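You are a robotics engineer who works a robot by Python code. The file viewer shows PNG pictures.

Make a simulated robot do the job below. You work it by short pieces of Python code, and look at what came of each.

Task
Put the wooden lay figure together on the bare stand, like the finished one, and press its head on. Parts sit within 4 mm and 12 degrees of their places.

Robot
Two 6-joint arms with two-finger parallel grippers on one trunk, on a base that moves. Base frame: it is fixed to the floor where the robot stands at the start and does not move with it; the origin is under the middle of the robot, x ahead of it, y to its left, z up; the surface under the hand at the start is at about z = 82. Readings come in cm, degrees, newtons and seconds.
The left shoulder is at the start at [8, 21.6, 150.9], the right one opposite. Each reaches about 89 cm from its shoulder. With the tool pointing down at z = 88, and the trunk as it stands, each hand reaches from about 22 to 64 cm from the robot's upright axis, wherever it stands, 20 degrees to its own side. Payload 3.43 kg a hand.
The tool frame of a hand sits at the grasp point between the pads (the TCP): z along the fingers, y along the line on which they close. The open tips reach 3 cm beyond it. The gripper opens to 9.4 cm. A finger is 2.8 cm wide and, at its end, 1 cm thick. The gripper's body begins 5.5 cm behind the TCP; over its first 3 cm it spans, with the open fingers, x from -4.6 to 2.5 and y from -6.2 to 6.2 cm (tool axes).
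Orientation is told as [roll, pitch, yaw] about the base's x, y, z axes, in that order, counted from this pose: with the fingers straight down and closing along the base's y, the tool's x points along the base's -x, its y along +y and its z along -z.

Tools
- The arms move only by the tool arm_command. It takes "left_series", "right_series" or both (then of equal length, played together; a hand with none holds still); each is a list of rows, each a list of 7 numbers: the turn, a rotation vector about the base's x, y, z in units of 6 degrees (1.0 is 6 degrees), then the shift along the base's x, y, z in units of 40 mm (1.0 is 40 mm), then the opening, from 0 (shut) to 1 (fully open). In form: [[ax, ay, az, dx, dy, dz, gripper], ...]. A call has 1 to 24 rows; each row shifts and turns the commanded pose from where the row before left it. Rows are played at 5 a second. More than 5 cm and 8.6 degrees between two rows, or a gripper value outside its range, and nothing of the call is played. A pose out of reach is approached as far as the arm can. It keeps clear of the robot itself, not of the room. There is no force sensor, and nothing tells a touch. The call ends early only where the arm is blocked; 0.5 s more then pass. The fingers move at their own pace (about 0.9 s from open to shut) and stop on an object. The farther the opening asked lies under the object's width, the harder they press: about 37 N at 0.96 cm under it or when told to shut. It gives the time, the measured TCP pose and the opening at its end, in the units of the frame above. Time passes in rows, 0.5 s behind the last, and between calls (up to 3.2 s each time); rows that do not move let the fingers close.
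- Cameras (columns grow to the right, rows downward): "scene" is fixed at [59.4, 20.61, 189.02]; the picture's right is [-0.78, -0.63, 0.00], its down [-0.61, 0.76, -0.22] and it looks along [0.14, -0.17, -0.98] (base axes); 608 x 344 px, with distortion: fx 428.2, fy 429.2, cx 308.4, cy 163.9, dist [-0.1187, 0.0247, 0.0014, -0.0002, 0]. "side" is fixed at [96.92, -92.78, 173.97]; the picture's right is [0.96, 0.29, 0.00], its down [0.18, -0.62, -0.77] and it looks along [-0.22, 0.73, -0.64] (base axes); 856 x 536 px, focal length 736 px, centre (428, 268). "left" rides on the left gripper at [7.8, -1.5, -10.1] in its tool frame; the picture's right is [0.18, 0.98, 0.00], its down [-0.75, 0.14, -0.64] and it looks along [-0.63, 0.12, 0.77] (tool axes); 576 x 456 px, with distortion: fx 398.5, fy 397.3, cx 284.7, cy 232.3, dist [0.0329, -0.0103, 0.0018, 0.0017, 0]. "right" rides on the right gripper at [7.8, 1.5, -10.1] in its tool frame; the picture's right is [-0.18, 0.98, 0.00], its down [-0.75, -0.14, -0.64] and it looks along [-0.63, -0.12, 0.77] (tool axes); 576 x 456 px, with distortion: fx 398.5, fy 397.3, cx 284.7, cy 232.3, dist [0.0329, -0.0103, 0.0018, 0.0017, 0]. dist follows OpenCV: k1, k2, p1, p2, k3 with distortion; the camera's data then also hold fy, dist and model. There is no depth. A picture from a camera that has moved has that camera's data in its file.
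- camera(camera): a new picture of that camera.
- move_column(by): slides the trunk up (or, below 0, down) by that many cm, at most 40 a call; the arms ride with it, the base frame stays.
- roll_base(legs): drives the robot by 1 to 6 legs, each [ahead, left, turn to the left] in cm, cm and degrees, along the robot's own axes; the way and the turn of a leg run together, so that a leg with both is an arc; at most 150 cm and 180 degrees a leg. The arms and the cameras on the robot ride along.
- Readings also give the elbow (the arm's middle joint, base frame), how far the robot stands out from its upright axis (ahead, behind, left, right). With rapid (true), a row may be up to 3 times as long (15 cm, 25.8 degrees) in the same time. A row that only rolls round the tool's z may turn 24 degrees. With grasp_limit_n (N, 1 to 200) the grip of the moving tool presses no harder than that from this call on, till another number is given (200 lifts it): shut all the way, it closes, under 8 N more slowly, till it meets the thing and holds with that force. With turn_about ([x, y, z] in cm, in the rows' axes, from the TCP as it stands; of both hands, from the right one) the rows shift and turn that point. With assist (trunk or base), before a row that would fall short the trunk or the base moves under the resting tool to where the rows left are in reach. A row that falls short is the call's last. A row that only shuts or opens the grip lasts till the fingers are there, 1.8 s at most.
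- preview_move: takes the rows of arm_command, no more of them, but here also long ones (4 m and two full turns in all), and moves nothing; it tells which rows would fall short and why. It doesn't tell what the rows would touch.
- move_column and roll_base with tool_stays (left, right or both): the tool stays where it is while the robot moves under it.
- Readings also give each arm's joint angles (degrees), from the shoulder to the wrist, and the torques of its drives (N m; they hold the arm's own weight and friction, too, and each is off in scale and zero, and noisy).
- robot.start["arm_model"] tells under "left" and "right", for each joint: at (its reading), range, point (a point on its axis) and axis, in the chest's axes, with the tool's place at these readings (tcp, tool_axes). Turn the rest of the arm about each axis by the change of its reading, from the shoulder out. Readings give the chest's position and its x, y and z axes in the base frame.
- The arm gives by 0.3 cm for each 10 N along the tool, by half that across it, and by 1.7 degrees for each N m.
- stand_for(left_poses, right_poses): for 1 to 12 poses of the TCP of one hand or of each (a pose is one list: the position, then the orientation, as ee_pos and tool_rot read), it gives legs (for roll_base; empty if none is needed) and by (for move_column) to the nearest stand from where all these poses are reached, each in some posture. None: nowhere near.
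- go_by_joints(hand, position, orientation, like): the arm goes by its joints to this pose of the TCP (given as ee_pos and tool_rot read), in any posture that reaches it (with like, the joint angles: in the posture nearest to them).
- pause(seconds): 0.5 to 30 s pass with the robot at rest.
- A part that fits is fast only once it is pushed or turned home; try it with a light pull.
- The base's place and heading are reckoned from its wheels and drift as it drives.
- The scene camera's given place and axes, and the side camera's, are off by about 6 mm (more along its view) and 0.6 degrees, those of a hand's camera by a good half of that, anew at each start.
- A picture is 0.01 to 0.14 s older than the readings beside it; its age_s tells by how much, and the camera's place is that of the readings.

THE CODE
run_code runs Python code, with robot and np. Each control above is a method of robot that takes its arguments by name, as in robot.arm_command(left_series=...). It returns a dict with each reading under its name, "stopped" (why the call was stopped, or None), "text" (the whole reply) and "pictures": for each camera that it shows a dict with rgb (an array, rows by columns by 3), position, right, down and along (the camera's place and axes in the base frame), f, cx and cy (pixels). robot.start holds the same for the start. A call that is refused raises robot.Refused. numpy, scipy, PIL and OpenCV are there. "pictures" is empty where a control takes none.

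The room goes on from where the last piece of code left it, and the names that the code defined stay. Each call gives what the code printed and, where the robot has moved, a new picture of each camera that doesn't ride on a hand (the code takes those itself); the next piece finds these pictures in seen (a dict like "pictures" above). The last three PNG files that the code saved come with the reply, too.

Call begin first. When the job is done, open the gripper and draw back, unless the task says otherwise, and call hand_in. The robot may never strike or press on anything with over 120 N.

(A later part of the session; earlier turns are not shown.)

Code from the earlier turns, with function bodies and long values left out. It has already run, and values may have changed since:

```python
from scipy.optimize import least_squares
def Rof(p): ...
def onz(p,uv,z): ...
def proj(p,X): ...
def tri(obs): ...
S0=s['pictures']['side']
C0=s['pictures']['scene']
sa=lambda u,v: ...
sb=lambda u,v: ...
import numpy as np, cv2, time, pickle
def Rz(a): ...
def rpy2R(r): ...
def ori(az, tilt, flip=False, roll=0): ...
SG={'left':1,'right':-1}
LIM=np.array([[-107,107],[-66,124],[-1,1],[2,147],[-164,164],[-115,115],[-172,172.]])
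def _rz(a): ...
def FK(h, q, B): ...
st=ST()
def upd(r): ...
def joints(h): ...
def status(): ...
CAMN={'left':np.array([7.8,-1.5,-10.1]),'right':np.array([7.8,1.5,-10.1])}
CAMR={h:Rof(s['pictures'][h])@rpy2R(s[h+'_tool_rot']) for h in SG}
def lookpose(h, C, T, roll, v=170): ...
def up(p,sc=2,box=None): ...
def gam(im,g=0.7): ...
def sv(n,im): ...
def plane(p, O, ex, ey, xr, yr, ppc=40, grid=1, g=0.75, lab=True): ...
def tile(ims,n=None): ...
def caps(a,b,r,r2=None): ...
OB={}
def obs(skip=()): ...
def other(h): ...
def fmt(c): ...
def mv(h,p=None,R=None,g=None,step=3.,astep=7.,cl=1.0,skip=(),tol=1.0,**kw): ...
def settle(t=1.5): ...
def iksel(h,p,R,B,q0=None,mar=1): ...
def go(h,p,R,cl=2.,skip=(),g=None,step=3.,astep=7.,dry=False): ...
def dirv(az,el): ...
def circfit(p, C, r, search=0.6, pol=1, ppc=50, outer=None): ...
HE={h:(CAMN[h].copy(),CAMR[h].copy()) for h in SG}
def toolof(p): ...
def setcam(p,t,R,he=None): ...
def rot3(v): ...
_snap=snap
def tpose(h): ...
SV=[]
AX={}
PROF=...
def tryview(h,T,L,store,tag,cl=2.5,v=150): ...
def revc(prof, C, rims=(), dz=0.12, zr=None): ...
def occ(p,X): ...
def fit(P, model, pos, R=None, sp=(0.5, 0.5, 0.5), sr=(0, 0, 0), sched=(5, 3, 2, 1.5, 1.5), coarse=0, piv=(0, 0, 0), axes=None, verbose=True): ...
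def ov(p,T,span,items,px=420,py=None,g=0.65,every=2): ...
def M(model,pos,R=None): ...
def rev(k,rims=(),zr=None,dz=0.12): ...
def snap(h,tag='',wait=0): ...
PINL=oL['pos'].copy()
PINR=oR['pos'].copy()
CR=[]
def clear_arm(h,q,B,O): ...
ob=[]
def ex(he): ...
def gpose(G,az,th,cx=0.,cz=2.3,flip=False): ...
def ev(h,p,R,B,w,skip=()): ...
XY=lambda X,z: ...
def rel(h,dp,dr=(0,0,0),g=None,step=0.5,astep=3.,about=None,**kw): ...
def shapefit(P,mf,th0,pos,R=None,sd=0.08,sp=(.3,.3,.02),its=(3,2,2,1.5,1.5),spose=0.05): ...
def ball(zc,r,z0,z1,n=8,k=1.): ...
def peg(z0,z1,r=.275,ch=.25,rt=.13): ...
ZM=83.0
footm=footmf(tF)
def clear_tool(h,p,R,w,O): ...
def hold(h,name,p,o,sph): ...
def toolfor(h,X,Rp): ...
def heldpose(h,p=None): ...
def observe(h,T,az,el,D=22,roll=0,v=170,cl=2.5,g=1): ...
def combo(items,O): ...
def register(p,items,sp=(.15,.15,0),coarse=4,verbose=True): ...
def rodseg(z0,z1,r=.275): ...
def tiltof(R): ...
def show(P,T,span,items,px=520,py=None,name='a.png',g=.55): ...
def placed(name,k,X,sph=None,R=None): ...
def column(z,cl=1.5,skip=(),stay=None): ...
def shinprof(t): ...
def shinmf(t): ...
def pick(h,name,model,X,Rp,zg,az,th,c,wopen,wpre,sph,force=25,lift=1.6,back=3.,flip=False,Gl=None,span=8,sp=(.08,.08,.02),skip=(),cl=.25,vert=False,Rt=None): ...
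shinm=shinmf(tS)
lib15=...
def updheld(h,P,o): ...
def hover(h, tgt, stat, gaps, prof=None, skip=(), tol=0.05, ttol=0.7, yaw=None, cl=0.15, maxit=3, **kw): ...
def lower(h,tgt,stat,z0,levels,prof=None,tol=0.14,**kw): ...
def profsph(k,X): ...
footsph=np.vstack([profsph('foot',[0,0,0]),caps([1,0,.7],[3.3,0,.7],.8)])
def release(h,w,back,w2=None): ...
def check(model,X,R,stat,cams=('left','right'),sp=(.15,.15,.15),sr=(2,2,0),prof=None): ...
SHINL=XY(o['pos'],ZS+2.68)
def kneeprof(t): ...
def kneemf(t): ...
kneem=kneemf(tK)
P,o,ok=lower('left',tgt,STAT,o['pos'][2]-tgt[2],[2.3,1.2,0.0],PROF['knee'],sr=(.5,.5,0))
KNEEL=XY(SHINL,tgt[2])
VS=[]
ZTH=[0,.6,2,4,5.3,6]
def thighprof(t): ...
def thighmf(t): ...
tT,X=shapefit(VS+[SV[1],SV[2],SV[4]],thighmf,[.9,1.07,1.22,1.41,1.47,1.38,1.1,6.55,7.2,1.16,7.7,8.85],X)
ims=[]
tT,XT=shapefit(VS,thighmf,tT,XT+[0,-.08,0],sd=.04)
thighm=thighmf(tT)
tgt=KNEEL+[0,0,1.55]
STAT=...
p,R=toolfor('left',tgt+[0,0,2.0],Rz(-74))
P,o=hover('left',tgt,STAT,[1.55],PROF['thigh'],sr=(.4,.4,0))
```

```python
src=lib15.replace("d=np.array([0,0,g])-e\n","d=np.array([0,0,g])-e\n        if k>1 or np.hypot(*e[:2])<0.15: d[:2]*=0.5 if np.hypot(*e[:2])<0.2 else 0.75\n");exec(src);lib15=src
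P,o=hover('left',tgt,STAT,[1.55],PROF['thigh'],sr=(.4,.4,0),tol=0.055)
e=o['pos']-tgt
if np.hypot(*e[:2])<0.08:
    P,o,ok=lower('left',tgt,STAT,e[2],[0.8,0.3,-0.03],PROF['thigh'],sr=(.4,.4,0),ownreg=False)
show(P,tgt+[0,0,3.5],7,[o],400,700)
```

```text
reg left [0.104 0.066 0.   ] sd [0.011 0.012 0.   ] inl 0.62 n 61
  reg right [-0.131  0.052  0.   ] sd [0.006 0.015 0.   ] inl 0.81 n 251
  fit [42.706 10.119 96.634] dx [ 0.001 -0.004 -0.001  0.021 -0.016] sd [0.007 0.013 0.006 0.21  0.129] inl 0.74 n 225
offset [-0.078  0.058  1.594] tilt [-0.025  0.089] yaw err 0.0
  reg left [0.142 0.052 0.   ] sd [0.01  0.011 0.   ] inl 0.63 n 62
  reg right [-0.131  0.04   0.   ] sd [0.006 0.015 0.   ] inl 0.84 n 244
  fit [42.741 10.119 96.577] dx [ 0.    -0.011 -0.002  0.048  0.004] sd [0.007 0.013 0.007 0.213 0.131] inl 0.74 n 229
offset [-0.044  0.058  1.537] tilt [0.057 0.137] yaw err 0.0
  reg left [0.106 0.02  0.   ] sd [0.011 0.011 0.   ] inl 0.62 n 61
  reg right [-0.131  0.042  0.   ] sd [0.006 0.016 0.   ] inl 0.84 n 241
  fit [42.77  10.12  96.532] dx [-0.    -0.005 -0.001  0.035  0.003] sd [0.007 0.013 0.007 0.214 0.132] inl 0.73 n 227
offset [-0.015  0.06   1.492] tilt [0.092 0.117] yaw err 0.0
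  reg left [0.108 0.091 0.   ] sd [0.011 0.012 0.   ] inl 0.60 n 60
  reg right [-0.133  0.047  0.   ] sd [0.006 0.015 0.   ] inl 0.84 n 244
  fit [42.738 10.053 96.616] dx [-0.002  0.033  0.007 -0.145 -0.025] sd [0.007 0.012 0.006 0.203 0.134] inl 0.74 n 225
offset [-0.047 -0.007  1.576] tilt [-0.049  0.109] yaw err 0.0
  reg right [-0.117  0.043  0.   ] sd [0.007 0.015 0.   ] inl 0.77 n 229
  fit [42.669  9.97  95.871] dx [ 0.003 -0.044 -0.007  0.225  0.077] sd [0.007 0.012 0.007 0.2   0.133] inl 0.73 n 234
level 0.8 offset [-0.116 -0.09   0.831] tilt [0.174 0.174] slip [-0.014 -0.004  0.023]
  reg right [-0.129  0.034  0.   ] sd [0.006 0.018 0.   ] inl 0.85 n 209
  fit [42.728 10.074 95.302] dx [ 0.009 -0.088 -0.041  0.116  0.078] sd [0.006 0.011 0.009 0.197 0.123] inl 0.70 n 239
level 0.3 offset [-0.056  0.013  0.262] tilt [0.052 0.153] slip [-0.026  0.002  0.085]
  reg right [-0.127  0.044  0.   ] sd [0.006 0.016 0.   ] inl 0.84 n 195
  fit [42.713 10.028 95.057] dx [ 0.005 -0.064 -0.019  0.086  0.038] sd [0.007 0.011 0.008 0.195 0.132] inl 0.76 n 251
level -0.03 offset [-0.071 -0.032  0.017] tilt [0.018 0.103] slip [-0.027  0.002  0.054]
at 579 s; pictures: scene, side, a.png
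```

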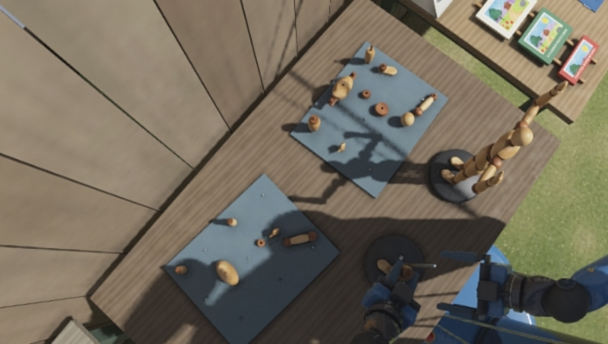

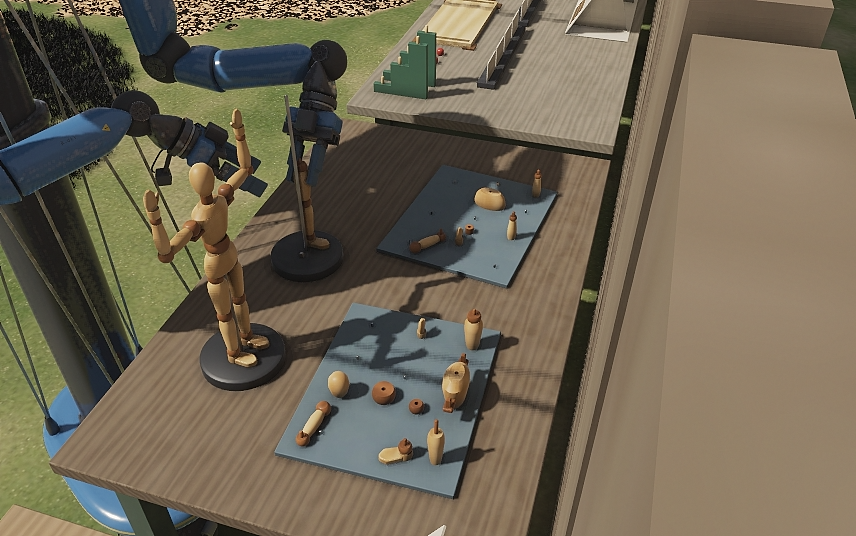

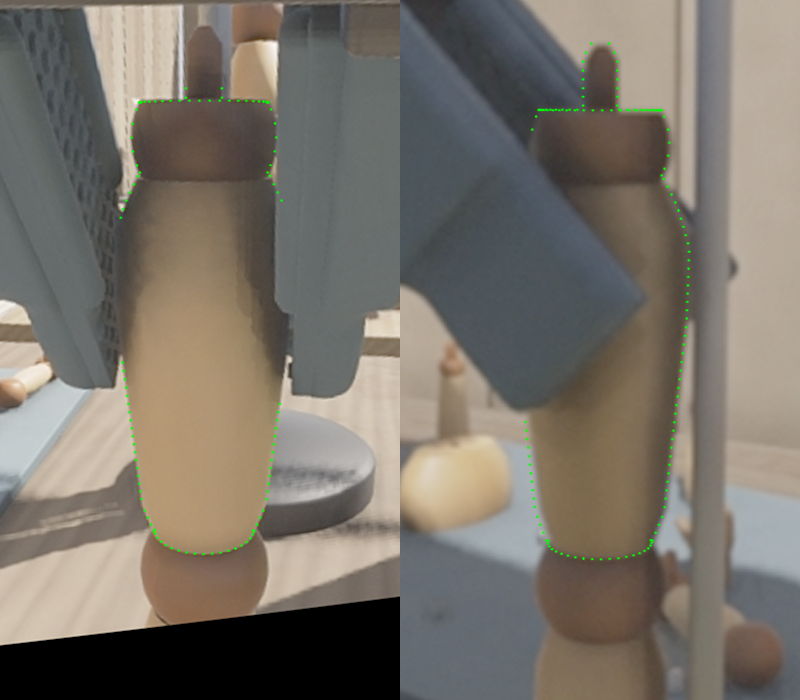

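```python
release('left',4.2,[[0,2.5,1.0],[0,3,0]],6.5)
P,o=check(thighm,tgt,np.eye(3),[rodseg(88,108)],prof=PROF['thigh'])
THIGHL=o['pos'].copy();THIGHL[2]=tgt[2];placed('thighL','thigh',THIGHL)
show(P,tgt+[0,0,2],9,[o],330,660)
import pickle
def keep():
    with open('state.pkl','wb') as f: pickle.dump({'HE':HE,'OB':OB,'PROF':PROF},f)
keep()
# right mat: what the fixed cameras and the first right picture show
sv('b.png',up({'rgb':seen['side']['rgb']},4,(270,295,510,500)))
```

```text
reg left [0.105 0.001 0.   ] sd [0.022 0.15  0.   ] inl 0.36 n 45
  reg right [-0.129  0.014  0.   ] sd [0.008 0.149 0.   ] inl 0.84 n 112
  fit [42.802 10.048 95.005] dx [ 0.017 -0.013 -0.035  0.334 -0.045] sd [0.012 0.019 0.008 0.233 0.145] inl 0.79 n 351
placed offset [ 0.017 -0.013 -0.035] tilt [ 0.334 -0.045]
at 587 s; pictures: scene, side, a.png, b.png
```

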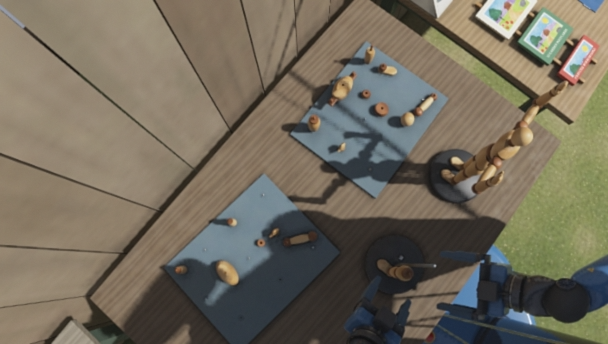

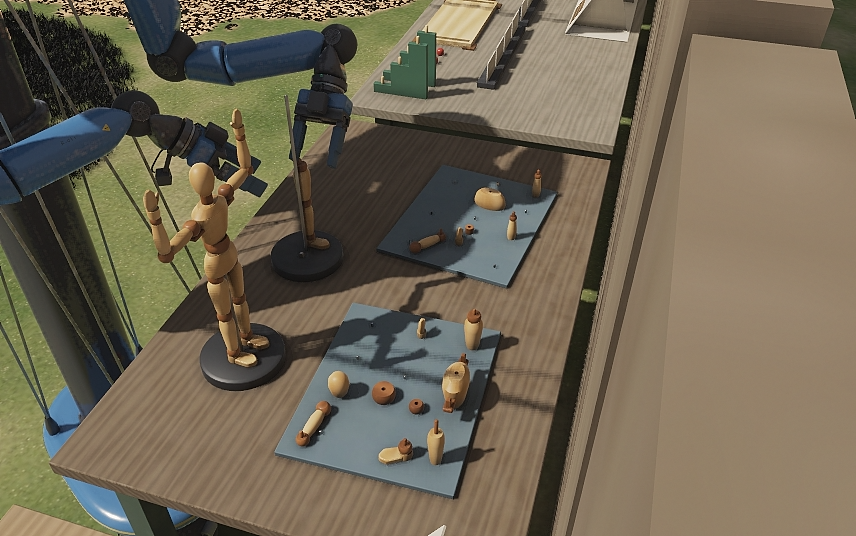

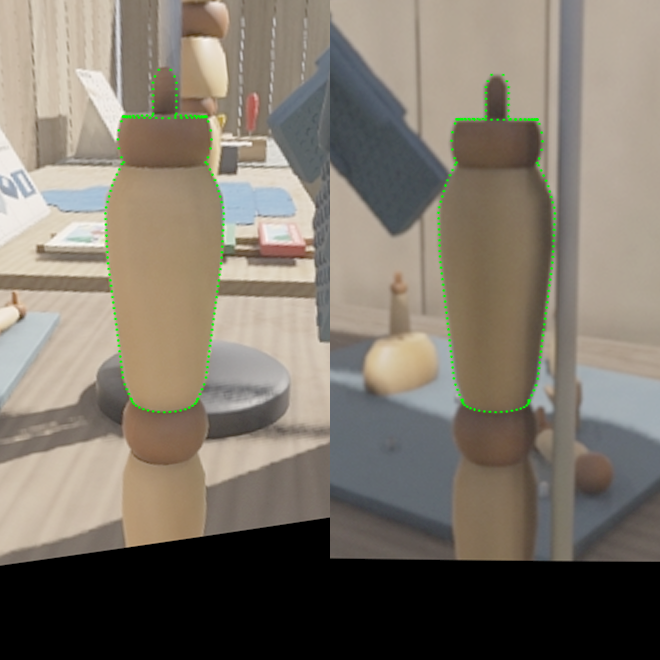

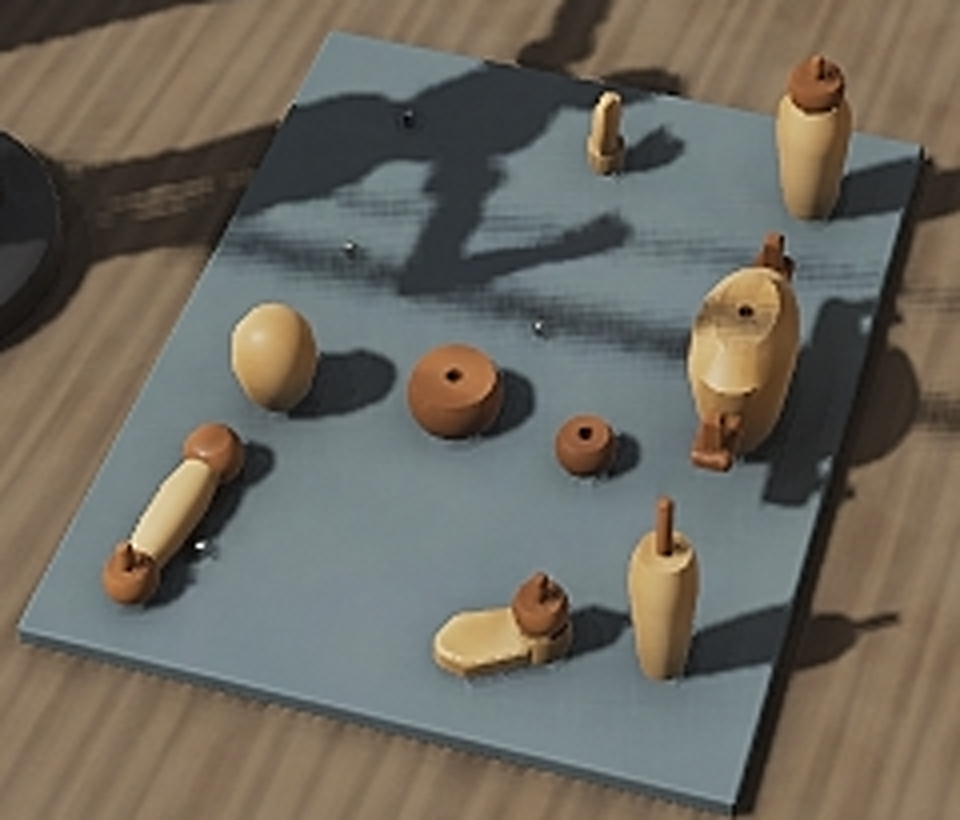

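```python
print(go('left',[30,44,103],ori(30,10),cl=3,g=1))
print(go('right',[20,-50,96],ori(-70,0),cl=3))
FL=[]
for C,T_,roll in (([12,-48,104],[15,-40,0],-90),([14,-56,104],[-5,-75,0],0)):
    for rl in (0,90,-90,180,45,-45,135,-135):
        p,R=lookpose('right',np.array(C,float),T_,rl,170)
        try: go('right',p,R,cl=3)
        except RuntimeError as e:
            if 'short' in str(e): raise
            continue
        FL.append(snap('right','floor',1));break
status()
sv('a.png',tile([gam(up(p,1.2),.6) for p in FL]))
```

```text
(array([0.04, 0.06, 0.24]), array([-0.371,  0.248, -0.034]))
(array([-0.01, -0.3 ,  0.18]), array([-0.196,  0.248, -0.1  ]))
left [ 30.08  43.95 103.23] [ 0.  -9.6 29.8] w 9.39 q [  47.5   -9.4    0.   123.6    3.1 -105.1  -16.7]
right [ 10.95 -59.53  92.26] [   3.5   16.3 -123.7] w 9.38 q [  91.8   10.4    0.    80.4   11.7 -102.5   33.7]
base [  0.02   0.04   0.   150.18] [0.05, -0.3, -0.0] t 606.6
at 607 s; pictures: scene, side, a.png
```

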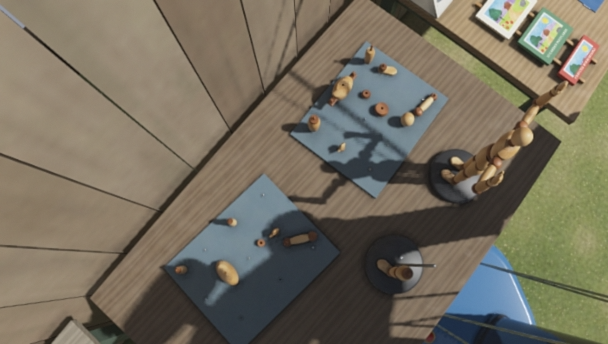

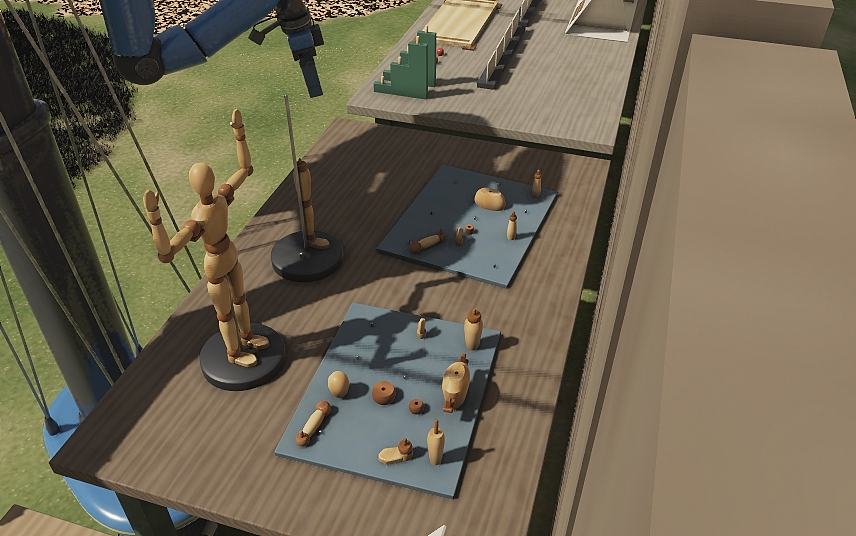

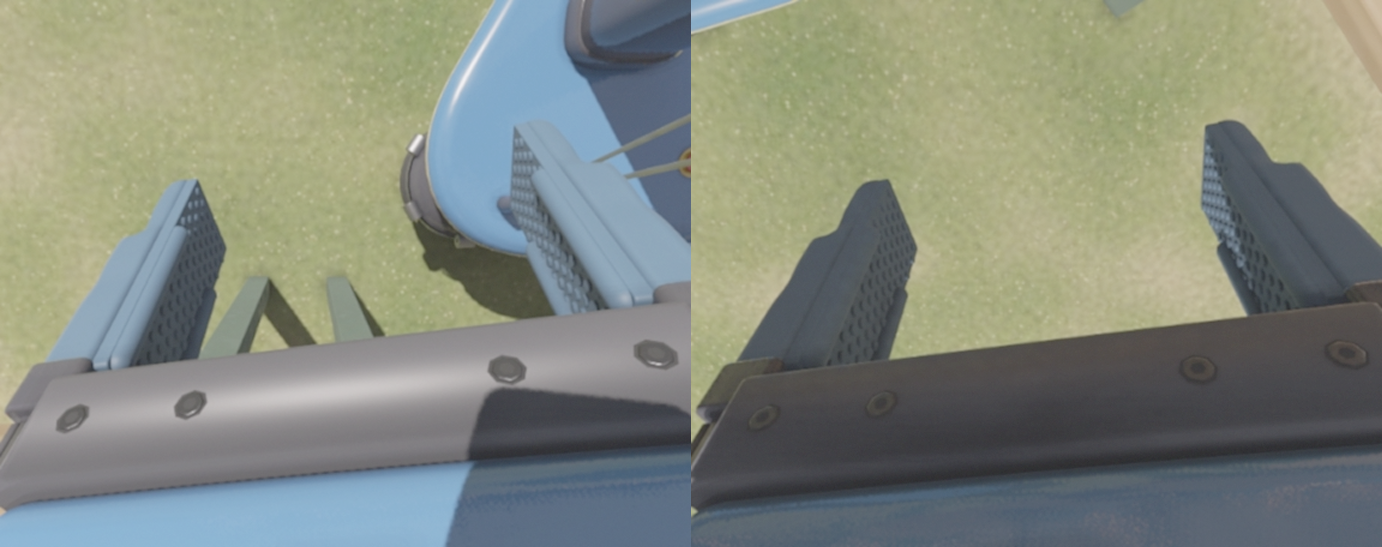

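```python
f=lambda x,y: (x/1.2,y/1.2)
for n,uv in (('leg1a',(327,279)),('leg1b',(345,277)),('leg2a',(249,279)),('leg2b',(268,277))): print(n,onz(FL[0],f(*uv),0))
for n,uv in (('wheel',(401,180)),('wheel',(420,228)),('wheel',(463,247))): print(n,onz(FL[0],f(*uv),8))
for z in (15,22):
    print(z,[onz(FL[0],f(*uv),z)[:2].round(0) for uv in((490,3),(440,95),(426,160),(440,210),(480,243),(525,257))])
    print([onz(C0,sb(*uv),z)[:2].round(0) for uv in((1090,700),(1140,790),(1185,910))])
print(tri([(FL[0],f(507,203)),(S0,(52,428))]),st.r['stands out'])
```

```text
leg1a [ 33.084 -44.01    0.   ]
leg1b [ 32.661 -40.005   0.   ]
leg2a [ 32.942 -61.122   0.   ]
leg2b [ 32.528 -56.985   0.   ]
wheel [ 11.484 -29.649   8.   ]
wheel [ 21.037 -25.444   8.   ]
wheel [ 24.965 -16.339   8.   ]
15 [array([-18., -17.]), array([ -3., -24.]), array([  8., -27.]), array([ 17., -23.]), array([ 23., -15.]), array([26., -6.])]
[array([ -1., -31.]), array([-14., -26.]), array([-28., -16.])]
22 [array([-16., -19.]), array([ -2., -26.]), array([  8., -28.]), array([ 17., -25.]), array([ 22., -18.]), array([ 25., -10.])]
[array([  1., -29.]), array([-11., -24.]), array([-24., -15.])]
(array([ 13.49, -35.65,  72.98]), [[-5.2, -0.8], [1.4, -2.1]]) [34.4, 33.2, 50.2, 68.1]
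at 607 s; pictures: none, as the robot has not moved
```

```python
RM={'footR':[75.7,-30.6],'shinR':[80.2,-30.4],'kneeR':[74.8,-22.5],'waist':[69.1,-21.5],'head':[62.1,-22.9],'chest':[80.0,-18.6],'thighR':[79.8,-6.6],'handR':[70.7,-6.6]}
print(tri([(S0,sa(610,1015)),(C0,sb(835,273))]),tri([(S0,sa(546,1090)),(C0,sb(884,226))]),tri([(S0,sa(1030,853)),(C0,sb(574,243))]),tri([(S0,sa(984,990)),(C0,sb(641,162))]),tri([(S0,sa(790,1160)),(C0,sb(766,156))]))
for n,k in(('shinR','shin'),('kneeR','knee'),('thighR','thigh'),('handR','hand')): placed(n,k,XY(RM[n],ZM))
placed('footR','foot',XY(RM['footR'],ZM),footsph,Rz(-148))
OB['waist']=np.array([[69.1,-21.5,84,1.9]]);OB['head']=caps([62.1,-22.9,84.5],[62.1,-22.9,86.2],1.8)
OB['chest']=np.vstack([caps([80,-18.6+d,84.5],[80,-18.6+d,87.4],2.2) for d in(-1.3,1.3)]+[caps([80.2,-24,87.3],[79.8,-13.2,87.3],1.2)])
OB['uarmR']=caps([60.7,-26.9,84],[60.3,-33.3,84.3],1.3)
OB['neigh']=np.array([[x,y,82,9] for x in range(32,70,8) for y in(-61,-70,-80,-90,-100)]+[[x,y,z,8] for x in range(68,95,8) for y in(-62,-75) for z in(88,98,108)],float)
LEGS=np.array([[x,y] for x in(32.6,36.6) for y in(-61,-59,-57,-44,-42,-40,56,60,75,79)])
def baseclear(B):
    l=(LEGS-B[:2])@_rz(B[2])[:2,:2];ph=np.arctan2(l[:,1],l[:,0]);return (np.hypot(*l.T)-(27+6.5*((1-np.cos(3*ph))/2))).min()
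def qmargin(q): return min(np.min((q-LIM[:,0])[[0,1,4,5,6]]),np.min((LIM[:,1]-q)[[0,1,3,4,5,6]]),q[3]-22,-q[5]-10)
def score(h,poses,B,O):
    c=99;m=99
    for p,R in poses:
        q=iksel(h,p,R,B,0)
        if q is None: return None
        m=min(m,qmargin(q));c=min(c,min(clear_arm(h,q,B,O))[0])
    return c,m
def bsearch(h,poses,xs,ys,hs,zs,skip=(),top=3):
    O=obs(skip);out=[]
    for x in xs:
        for y in ys:
            for hd in hs:
                if baseclear(np.array([x,y,hd]))<3.5: continue
                for z in zs:
                    r=score(h,poses,np.array([x,y,hd,z],float),O)
                    if r: out.append((round(min(r[0],6)+min(r[1],12)/3-abs(hd)/100-(x+4)/8*(x>-4),2),(x,y,hd,z),round(r[0],1),round(r[1])))
    return sorted(out,reverse=True)[:top]
def withlift(p,R,up_=4,back=4): return [(p,R),(p+[0,0,up_],R),(p-R[:,2]*back,R)]
t=time.time()
for n,(p,R) in {'foot':gpose(XY(RM['footR'],85),-58,18,-.7,2.6),'knee':gpose(XY(RM['kneeR'],83.8),30,28,.87,2.58),'kneeon':gpose(XY(RM['shinR'],90.4),30,28,.87,2.58),'shin':gpose(XY(RM['shinR'],87.5),35,50,-.4,2.3),'thigh':gpose(XY(RM['thighR'],87.5),45,50,-.4,2.3),'thigh2':gpose(XY(RM['thighR'],87.5),-5,50,-.4,2.3)}.items():
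    print(n,fmt(min(clear_tool('right',p,R,4.5,obs([n[:5].rstrip('eo2')+'R','footR' if n=='foot' else '','kneeR' if n=='knee' else '','shinR' if n in('kneeon','shin') else '','thighR'])))),bsearch('right',withlift(p,R),(-4,0),range(-55,-25,5) if n!='thigh2' else range(10,26,2),(0,20,40,60) if n!='thigh2' else (0,15),(122,130,138)))
print(time.time()-t)
```

```text
(array([ 60.734, -27.12 ,  84.186]), [[1.9, 0.1], [1.1, 0.3]]) (array([ 59.879, -33.042,  85.084]), [[1.8, 0.2], [1.0, 0.3]]) (array([ 79.357, -13.528,  88.139]), [[1.4, -0.1], [0.8, 0.3]]) (array([ 79.475, -23.031,  87.921]), [[1.6, -0.0], [0.9, 0.3]]) (array([ 72.174, -32.488,  83.515]), [[0.5, 0.0], [0.3, 0.1]])
foot 0.6 tip+/shinR [(np.float64(6.59), (-4, -45, 40, 122), np.float64(3.3), 11), (np.float64(6.07), (-4, -50, 60, 122), np.float64(5.5), 3), (np.float64(5.74), (-4, -40, 40, 122), np.float64(3.9), 7)]
knee 0.2 tip+/table [(9.8, (-4, -35, 20, 122), np.float64(6.6), 29), (np.float64(9.76), (-4, -40, 20, 122), np.float64(6.0), 26), (np.float64(9.62), (-4, -30, 20, 122), np.float64(5.8), 26)]
kneeon 3.3 tip+/chest [(9.8, (-4, -35, 20, 122), np.float64(6.9), 25), (9.8, (-4, -40, 20, 122), np.float64(7.9), 25), (np.float64(9.78), (-4, -40, 20, 130), np.float64(6.9), 12)]
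shin 0.9 fin+/footR [(10.0, (-4, -30, 0, 122), np.float64(6.8), 22), (10.0, (-4, -35, 0, 122), np.float64(6.2), 15), (9.8, (-4, -30, 20, 138), np.float64(6.9), 21)]
thigh 0.3 fin-/chest [(np.float64(7.85), (-4, -50, 60, 122), np.float64(4.4), 36), (np.float64(7.62), (-4, -45, 40, 122), np.float64(4.0), 17), (np.float64(6.78), (-4, -40, 40, 122), np.float64(3.2), 33)]
thigh2 2.1 tip-/chest [(10.0, (-4, 20, 0, 122), np.float64(6.0), 42), (10.0, (-4, 18, 0, 122), np.float64(6.1), 42), (9.85, (-4, 16, 15, 130), np.float64(6.4), 40)]
0.8258223533630371
at 607 s; pictures: none, as the robot has not moved
```

```python
O=obs()
for B in ([0,0,0,146],[0,10,0,146]):
  B=np.array(B,float);print(B)
  print('foot',ev('right',*gpose(XY(PINR,86.2),89,18,-.7,2.6),B,3),ev('right',*gpose(XY(PINR,88.6),89,18,-.7,2.6),B,3)[1:])
  for th in (45,55):
    for az in (55,62,70):
        r1=ev('right',*gpose(XY(PINR,91.4),az,th,-.4,2.3),B,2.3);r2=ev('right',*gpose(XY(PINR,101.6),az,th,-.4,2.3),B,2.9)
        print(th,az,'shin',r1 and r1[1:],'thigh',r2)
```

```text
[  0.   0.   0. 146.]
foot (array([-30.,   7.,   0.,  85.,  16., -83., -60.]), '0.6 box/rod', '2.4 fore/fig') ('0.6 box/rod', '1.2 fore/fig')
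45 55 shin ('0.2 tip+/rod', '6.0 fore/fig') thigh (array([-29.,  -9.,   0., 120.,  19., -70., -26.]), '0.3 tip+/rod', '4.6 fore/fig')
45 62 shin ('0.4 tip+/rod', '4.5 fore/fig') thigh (array([-26.,  -7.,   0., 118.,  26., -74., -35.]), '0.5 tip+/rod', '2.8 fore/fig')
45 70 shin ('0.6 tip+/rod', '2.8 fore/fig') thigh (array([-22.,  -5.,   0., 116.,  32., -79., -45.]), '0.1 wrist/fig', '0.8 fore/fig')
55 55 shin ('0.3 tip+/rod', '7.7 fore/fig') thigh (array([-26., -14.,   0., 118.,  28., -57., -34.]), '0.4 tip+/rod', '5.9 fore/fig')
55 62 shin ('0.4 tip+/rod', '5.4 fore/fig') thigh (array([-22., -11.,   0., 116.,  36., -62., -44.]), '0.6 tip+/rod', '4.0 fore/fig')
55 70 shin ('0.7 tip+/rod', '2.9 fore/fig') thigh (array([-19.,  -8.,   0., 114.,  43., -70., -53.]), '0.8 wrist/fig', '1.6 fore/fig')
[  0.  10.   0. 146.]
foot (array([-16.,   1.,   0.,  93.,  17., -88., -73.]), '0.6 box/rod', '2.7 fore/fig') ('0.6 box/rod', '1.6 fore/fig')
45 55 shin ('0.2 tip+/rod', '6.0 fore/fig') thigh (array([ -9., -14.,   0., 124.,  31., -77., -44.]), '0.3 tip+/rod', '4.6 fore/fig')
45 62 shin ('0.4 tip+/rod', '4.5 fore/fig') thigh (array([ -6., -12.,   0., 122.,  36., -83., -51.]), '0.5 tip+/rod', '2.8 fore/fig')
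45 70 shin ('0.6 tip+/rod', '2.8 fore/fig') thigh (array([ -4.,  -9.,   0., 119.,  40., -89., -59.]), '0.1 wrist/fig', '0.8 fore/fig')
55 55 shin ('0.3 tip+/rod', '7.7 fore/fig') thigh (array([ -5., -18.,   0., 122.,  43., -68., -54.]), '0.4 tip+/rod', '5.9 fore/fig')
55 62 shin ('0.4 tip+/rod', '5.4 fore/fig') thigh (array([ -2., -15.,   0., 119.,  47., -76., -60.]), '0.6 tip+/rod', '4.0 fore/fig')
55 70 shin ('0.7 tip+/rod', '2.9 fore/fig') thigh (array([  1., -11.,   0., 116.,  51., -83., -67.]), '0.8 wrist/fig', '1.6 fore/fig')
at 607 s; pictures: none, as the robot has not moved
```

```python
lib16=r'''
st.TR=np.eye(3);st.Tt=np.zeros(3)   # world = TR @ reading + Tt
def pose(h): return st.TR@np.array(st.r[h+'_ee_pos'],float)+st.Tt,st.TR@rpy2R(st.r[h+'_tool_rot'])
def chestT():
    u,_,vt=np.linalg.svd(np.array(st.r['chest axes']).T);return st.TR@np.array(st.r['chest position'])+st.Tt,st.TR@u@vt
def base():
    c,A=chestT();return np.array([c[0],c[1],np.degrees(np.arctan2(A[1,0],A[0,0])),c[2]])
def play(h,rows,**kw):
    rows=[list(map(float,list(st.TR.T@np.array(r[:3]))+list(st.TR.T@np.array(r[3:6]))+[r[6]])) for r in rows]
    if 'turn_about' in kw: kw['turn_about']=list(map(float,st.TR.T@np.array(kw['turn_about'])))
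    for i in range(0,len(rows),24):
        r=upd(robot.arm_command(**{h+'_series':rows[i:i+24]},**kw))
        if r.get('stopped') or 'out of reach' in r['text']: return r
    return r
def snap(h,tag='',wait=0):
    p=_snap(h,tag,wait)
    if h in SG:
        p['rawpos']=st.TR@p['rawpos']+st.Tt;p['rawR']=p['rawR']@st.TR.T
        setcam(p,*toolof(p));o=other(h);p['tools']=[(h,p['t'],p['R'],p['w']),(o,*tpose(o),st.r[o+'_gripper_width'])]
    return p
def applyT(Rd,td,P=()):
    st.TR=Rd@st.TR;st.Tt=Rd@st.Tt+td
    for p in P:
        for k in('tp','fp','rawpos'): p[k]=Rd@p[k]+td
        for k in('tR','fR'): p[k]=Rd@p[k]
        p['rawR']=p['rawR']@Rd.T;setcam(p,*toolof(p));p['tools']=[(h,Rd@t+td,Rd@R,w) for h,t,R,w in p['tools']];p.pop('reg',None)
def drive(wps,cl=3.,dry=False):
    B=base();O=obs();legs=[];worst=(99,)
    for w in wps:
        B1=np.array([w[0],w[1],w[2],B[3]],float);n=int(np.abs(B1-B).max()/1.5)+2
        assert abs(B1[2]-B[2])<4 or np.hypot(*(B1-B)[:2])<3
        for t in np.linspace(0,1,n):
            Bt=B+(B1-B)*t;worst=min(worst,(baseclear(Bt),'base','legs'))
            for h in SG:
                q=joints(h);worst=min(worst,min(x for x in clear_tool(h,*FK(h,q,Bt)[:2],st.r[h+'_gripper_width'],O)+clear_arm(h,q,Bt,O) if x[2]!='column')+(h,))
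        d=_rz((B[2]+B1[2])/2).T@np.r_[(B1-B)[:2],0];legs.append([float(d[0]),float(d[1]),float(B1[2]-B[2])]);B=B1
    print('drive clearance',worst)
    if worst[0]<cl: raise RuntimeError('drive clearance')
    if dry: return legs
    r=upd(robot.roll_base(legs=legs));st.ep+=1;settle(1.5);print('base',base(),[l for l in r['text'].split('\n') if 'bump' in l or 'block' in l]);return r
def relpose(p,R):
    B=base();return np.array([B[0],B[1],B[3]])+_rz(B[2])@np.array(p,float),_rz(B[2])@R
'''
exec(lib16)
print(go('left',*relpose([12,54,-52],ori(80,0)),cl=3))
print(go('right',*relpose([34,-22,-38],ori(0,50)),cl=3))
drive([(-4,0,0),(-4,-45,0),(-4,-45,40)]);status()
```

```text
(array([ 0.03, -0.06, -0.18]), array([ 0.081, -0.116,  0.3  ]))
Traceback (most recent call last):
  File "code68", line 47, in <module>
    print(go('right',*relpose([34,-22,-38],ori(0,50)),cl=3))
          ~~^^^^^^^^^^^^^^^^^^^^^^^^^^^^^^^^^^^^^^^^^^^^^^^
RuntimeError: no ik
at 609 s; pictures: scene, side
```

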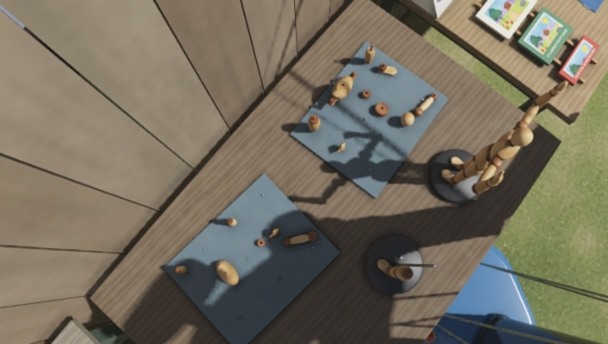

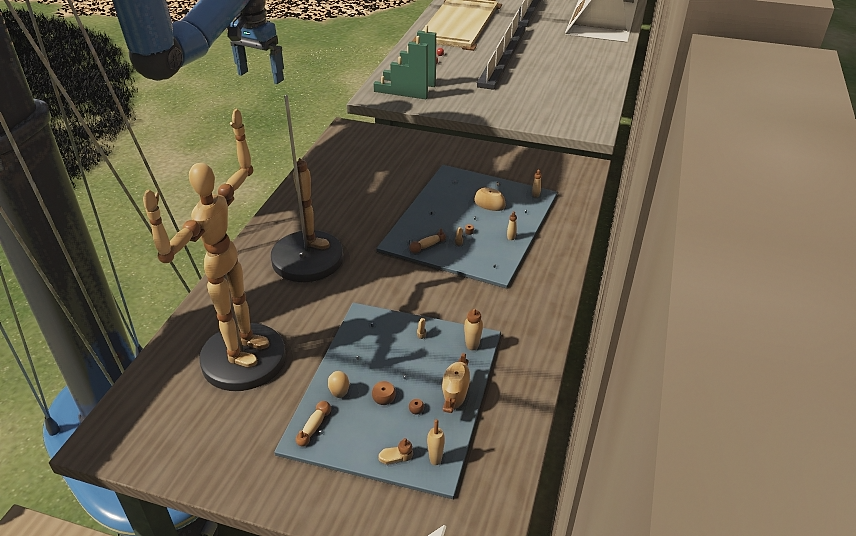

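```python
print(go('right',*relpose([20,-60,-44],ori(-70,18)),cl=3))
drive([(-4,0,0),(-4,-45,0),(-4,-45,40)]);status()
```

```text
(array([ 0.19,  0.02, -0.09]), array([ 0.062,  0.123, -0.231]))
drive clearance (np.float64(4.974499818776216), 'base', 'legs')
base [ -3.78  -44.98   39.518 150.07 ] []
left [-28.76   4.43  98.01] [  0.1  -0.3 119.5] w 9.39 q [  82.7   -4.3    0.   109.7   -0.1 -105.3   -2.6]
right [ 49.95 -78.59 105.77] [  0.1 -17.8 -30.8] w 9.38 q [  73.1    0.9    0.   117.     0.8 -100.    -2.5]
base [ -3.78  -44.98   39.518 150.07 ] [-3.88, -44.83, 39.7] t 618.1
at 618 s; pictures: scene, side
```

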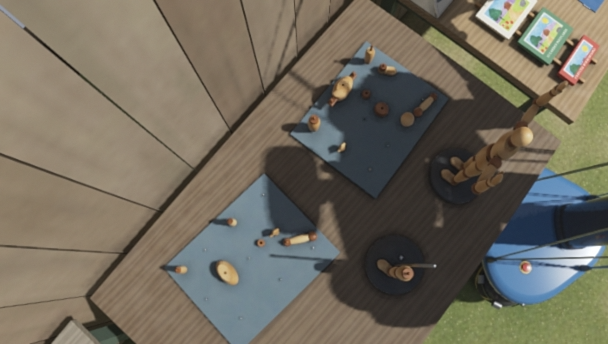

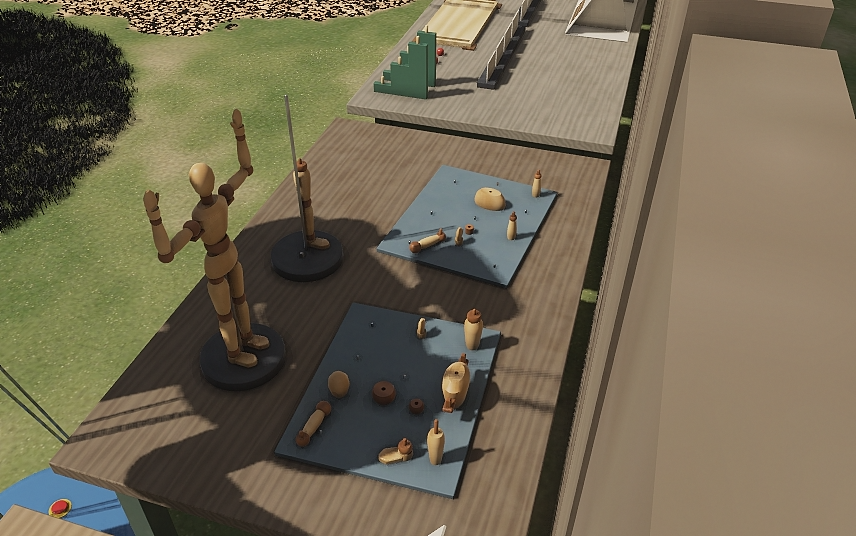

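```python
n0=snap('right','neigh',0.5)
print(go('right',[60,-44,112],ori(35,25),cl=4))
column(138)
r0=snap('right','matR',2)
sv('a.png',tile([gam(up(x,1.3,(0,0,576,340)))[::-1,::-1] for x in(n0,r0)]))
print([onz(S0,(443,525),z) for z in(100,110,115)]);status()
```

```text
(array([0.11, 0.2 , 0.  ]), array([-0.304,  0.275,  0.058]))
[array([ 85.948, -50.142, 100.   ]), array([ 87.432, -55.906, 110.   ]), array([ 88.173, -58.788, 115.   ])]
left [-28.73   4.41  86.01] [  0.1  -0.3 119.5] w 9.39 q [  82.7   -4.4    0.   109.5   -0.1 -105.    -2.6]
right [ 60.16 -43.76 100.02] [ -0.1 -24.8  35. ] w 9.38 q [  27.7    9.6    0.   116.1    9.7 -102.4  -19.1]
base [ -3.68  -44.92   39.518 138.03 ] [-3.88, -44.83, 39.7] t 626.7
at 627 s; pictures: scene, side, a.png
```

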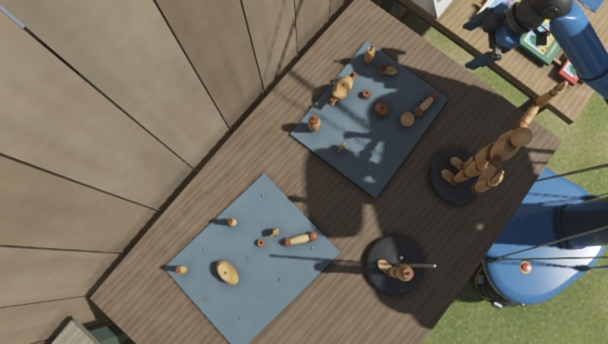

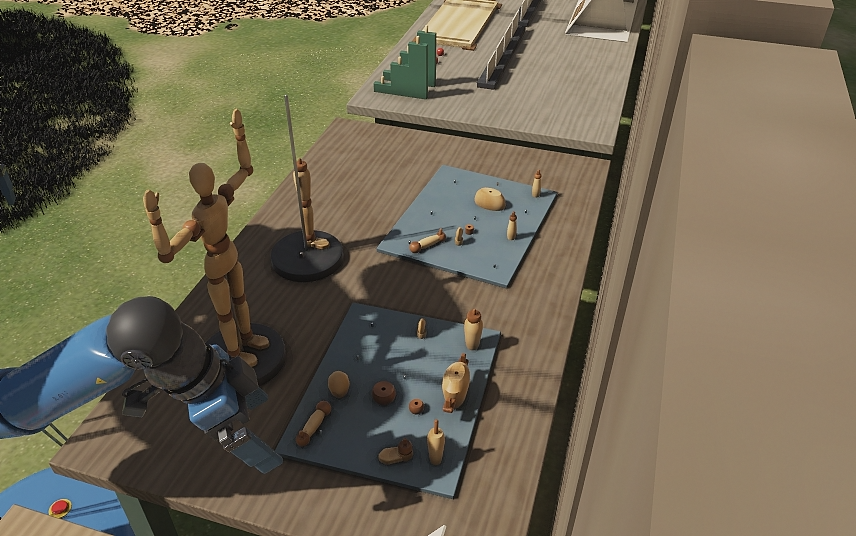

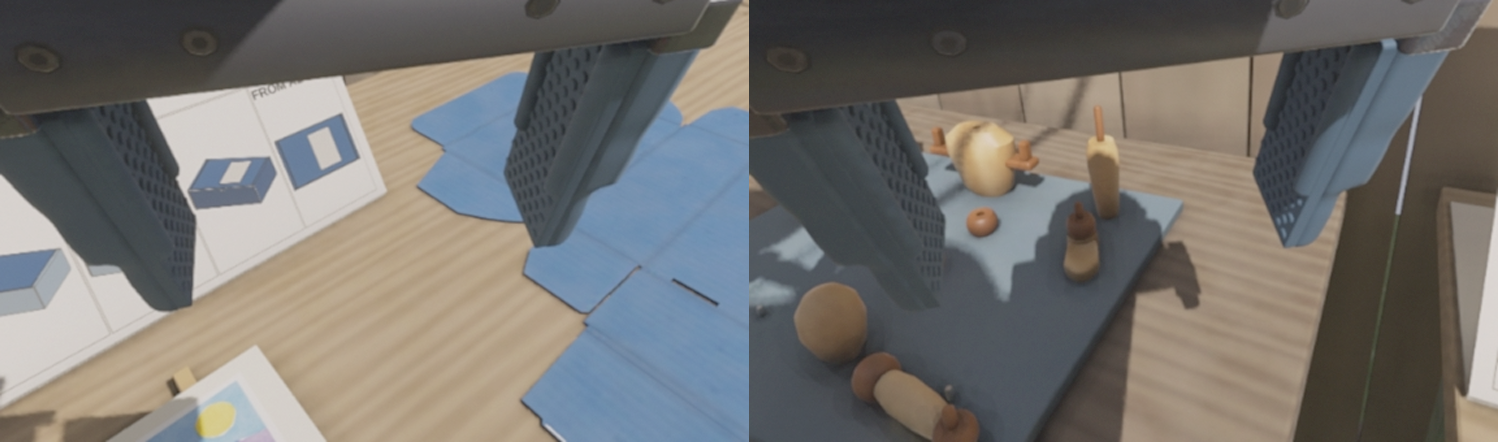

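```python
column(130)
MR=[]
tryview('right',[73,-26,84],[(35,40,0,24),(10,40,0,24),(65,40,0,24),(35,25,0,22),(35,55,-110,26),(40,70,-140,26),(40,65,140,26),(30,45,60,24),(60,45,-50,24)],MR,'matR',3)
tryview('right',[70,-24,84],[(50,45,0,20),(45,40,0,30)],MR,'matR',3,220)
tryview('right',[74,-24,84],[(45,45,0,24),(50,75,-150,24)],MR,'matR',3,50)
tryview('right',[78,-18,86],[(45,25,0,23),(30,65,-130,25)],MR,'matR',3,150)
sv('a.png',tile([plane(p,[0,0,84.55],[0,-1,0],[1,0,0],(12,36),(58,84),13,0) for p in MR],5));print(len(MR))
```

```text
Traceback (most recent call last):
  File "code71", line 2, in <module>
    column(130)
    ~~~~~~^^^^^
  File "code49", line 19, in column
    if c[0]<cl: raise RuntimeError('column clearance %s'%(c,))
                ^^^^^^^^^^^^^^^^^^^^^^^^^^^^^^^^^^^^^^^^^^^^^^
RuntimeError: column clearance (np.float64(0.5735270509711645), 'upper', np.str_('neigh'), 'right')
at 627 s; pictures: none, as the robot has not moved
```

```python
print(go('right',[69,-33,100],ori(35,15),cl=3))
column(133)
MR=[]
tryview('right',[73,-26,84],[(35,40,0,24),(10,40,0,24),(65,40,0,24),(35,25,0,22),(35,55,-110,26),(40,70,-140,26),(40,65,140,26),(30,45,60,24),(60,45,-50,24)],MR,'matR',3)
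tryview('right',[70,-24,84],[(50,45,0,20),(45,40,0,30)],MR,'matR',3,220)
tryview('right',[74,-24,84],[(45,45,0,24),(50,75,-150,24)],MR,'matR',3,50)
tryview('right',[78,-18,86],[(45,25,0,23),(30,65,-130,25)],MR,'matR',3,150)
sv('a.png',tile([plane(p,[0,0,84.55],[0,-1,0],[1,0,0],(12,36),(58,84),13,0) for p in MR],5));print(len(MR))
```

```text
(array([0.01, 0.08, 0.18]), array([-0.101, -0.193, -0.152]))
skip 50 45 goal clearance -0.9 tip+/head
14
at 705 s; pictures: scene, side, a.png
```

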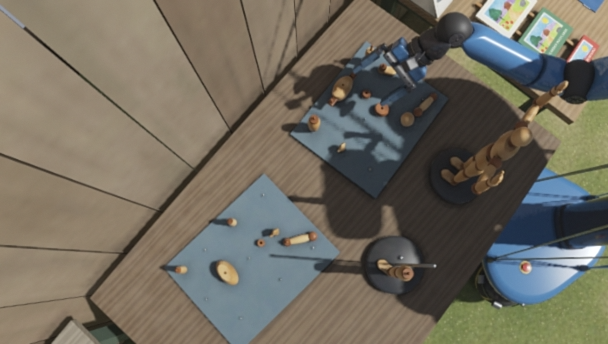

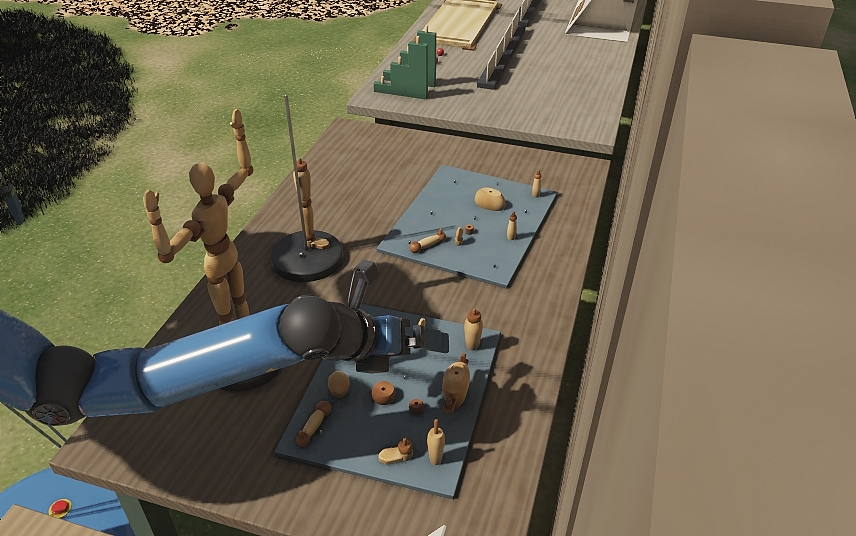

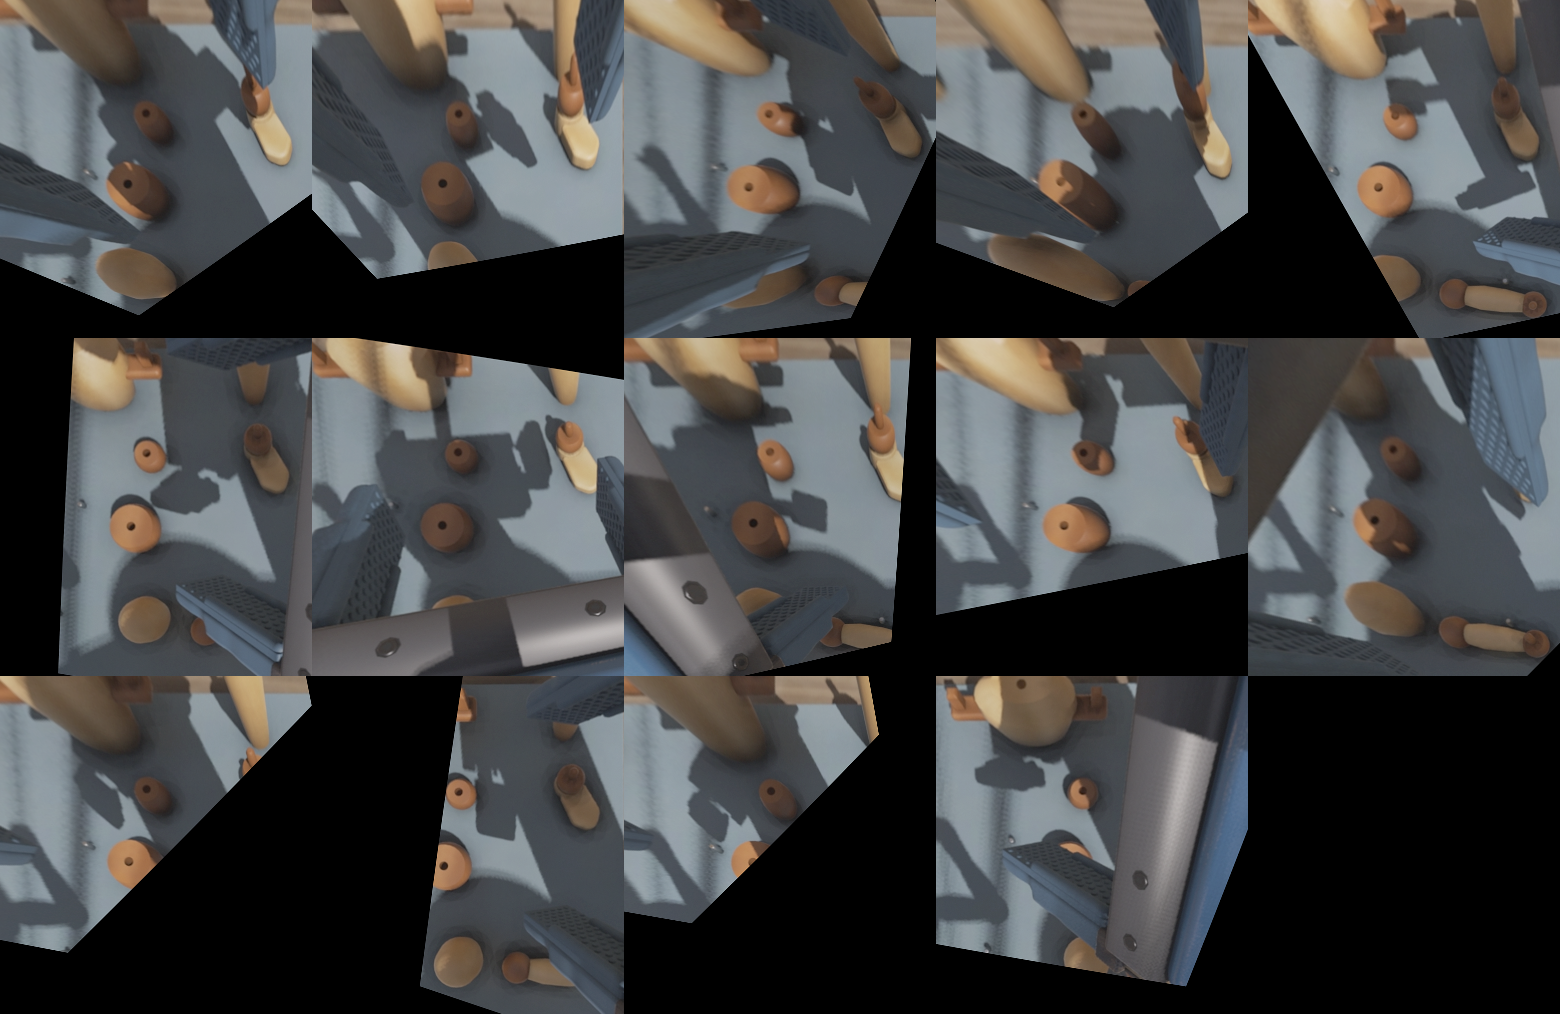

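```python
LR={'waist':([69.55,-22.05,85.0],.31,1),'chest':([80.6,-19.1,89.4],.31,1),'knee':([75.1,-23.25,84.55],.31,1)}
oK=fit(MR,kneem,[75.1,-23.25,ZM],sp=(.2,.2,.1),sched=(3,2,1.5))
oFR=fit(MR,footm,[76.0,-31.3,ZM],Rz(-152),sp=(.3,.3,.1),sched=(6,4,3,2,1.5))
oSR=fit(MR,shinm,[80.5,-31.2,ZM],sp=(.3,.3,.1),sched=(8,5,3,2,1.5))
obs_=[]
for i,p in enumerate(MR):
    for k,(C,r,pol) in LR.items():
        uv=proj(p,C)
        if not(8<uv[0]<568 and 8<uv[1]<400) or occ(p,np.array([C]))[0]: continue
        uv,X,sc=circfit(p,C,r,0.5 if k=='chest' else 0.3,pol)
        if sc>0.3: obs_.append((i,k,uv))
    for k,o,zz in(('foot',oFR,2.5),('shin',oSR,6.0)):
        try: f_=fit(p,o['model'],o['pos'],o['R'],sp=(.15,.15,0),axes=Rof(p).T,sched=(3,2,1.5),verbose=False)
        except RuntimeError: continue
        if f_['inl']>.55 and f_['n']>70 and f_['sd'][:2].max()<.025: obs_.append((i,k,proj(p,f_['pos']+[0,0,zz])))
L0={'waist':LR['waist'][0],'chest':LR['chest'][0],'knee':LR['knee'][0],'foot':oFR['pos']+[0,0,2.5],'shin':oSR['pos']+[0,0,6]};ks=list(L0);print({k:sum(o[1]==k for o in obs_) for k in ks})
ALL=MR+CR;TT=[toolof(p) for p in ALL];n=len(ALL)
def f(x):
    he=(CAMN['right']+x[:3],rot3(x[3:6])@CAMR['right']);Lk={k:np.array(L0[k])+x[9+3*i:12+3*i] for i,k in enumerate(ks)};d=x[24:].reshape(n,6)
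    for p,(t,R),dd in zip(ALL,TT,d): setcam(p,t+dd[:3],rot3(dd[3:])@R,he)
    r=np.concatenate([proj(MR[i],Lk[k])-uv for i,k,uv in obs_]+[(proj(CR[i],X+x[6:9])-uv) if nr is None else [(proj(CR[i],X+x[6:9])-uv)@nr] for i,X,uv,nr in ob])/.3;f.r=r*.3;f.he=he;f.L=Lk
    return np.concatenate([r/(1+r**2/4)**.35,(d/([.045]*3+[.06]*3)).ravel(),x[:3]/.7,x[3:6]/.5,x[6:9]/.05,x[9:24]/1.,ex(he)*0.7])
o=least_squares(f,np.zeros(24+6*n));f(o.x);print(o.x[:9],np.sqrt(np.diag(np.linalg.inv(o.jac.T@o.jac)))[:6],np.median(np.abs(f.r)),np.sqrt((o.x[24:].reshape(n,6)**2).mean(0)),ex(f.he)*.7);print(f.L)
```

```text
fit [ 75.23  -23.237  83.028] dx [0.13  0.013 0.028] sd [0.01  0.008 0.012] inl 0.54 n 1768
  fit [ 76.093 -31.242  83.011] dx [0.093 0.058 0.011] sd [0.02  0.009 0.024] inl 0.22 n 967
  fit [ 80.586 -31.506  83.017] dx [ 0.086 -0.306  0.017] sd [0.015 0.005 0.013] inl 0.58 n 860
{'waist': 12, 'chest': 2, 'knee': 14, 'foot': 0, 'shin': 3}
[-0.12  -0.508 -0.321  0.368 -0.127  0.347 -0.     0.092  0.015] [0.035 0.037 0.038 0.094 0.093 0.065] 0.05552129979434995 [0.026 0.018 0.026 0.008 0.011 0.007] [ 0.394  0.162  0.039 -0.701  0.946  1.152  0.249 -0.536]
{'waist': array([ 69.503, -22.223,  84.976]), 'chest': array([ 80.443, -19.504,  89.32 ]), 'knee': array([ 75.197, -23.253,  84.59 ]), 'foot': array([ 76.093, -31.242,  85.511]), 'shin': array([ 80.567, -31.508,  89.006])}
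at 705 s; pictures: none, as the robot has not moved
```

```python
HE['right']=f.he;dT=np.array([-.3,.6,0]);applyT(np.eye(3),dT,MR)
LMK={k:v+dT for k,v in f.L.items()}
XKR=XY(LMK['knee'],ZM)
for p in MR:
    try: register(p,[M(kneem,XKR)],sp=(.1,.1,0),coarse=0,verbose=False)
    except RuntimeError: pass
oSR=fit(MR,shinm,XY(LMK['shin'],ZM),sp=(.3,.3,.02),sched=(4,3,2,1.5));XSR=oSR['pos']
X=onz(MR[5],proj(MR[5],[75.7,-31.2,85.66]),85.66)
oFR=fit([MR[i] for i in(1,4,5,6,7,11)],footm,[75.75,-31.0,ZM],Rz(-158),sp=(.3,.3,.02),sched=(6,4,3,2,1.5));XFR=oFR['pos']
hd=-158;ims=[plane(MR[i],XFR+[0,0,.6],dirv(hd,0),dirv(hd+90,0),(-2,4.5),(-2,2),64,.5) for i in(5,6,11)]
ims+=[ov(MR[i],XFR+[0,0,2],7,[oFR,oSR],416,300) for i in(1,4,7)]
print([(MR[i]['position']-XFR).round(1) for i in(5,6,11)])
sv('a.png',tile(ims,3))
```

```text
fit [ 80.233 -30.928  82.992] dx [-0.033 -0.02  -0.008] sd [0.013 0.004 0.011] inl 0.82 n 861
  fit [ 75.75  -31.241  82.994] dx [ 0.    -0.241 -0.006] sd [0.015 0.007 0.016] inl 0.54 n 546
[array([-10.7,  -0.2,  25.3]), array([-11.7,  -0.8,  24.6]), array([-6.6,  3.1, 24.1])]
at 705 s; pictures: a.png
```

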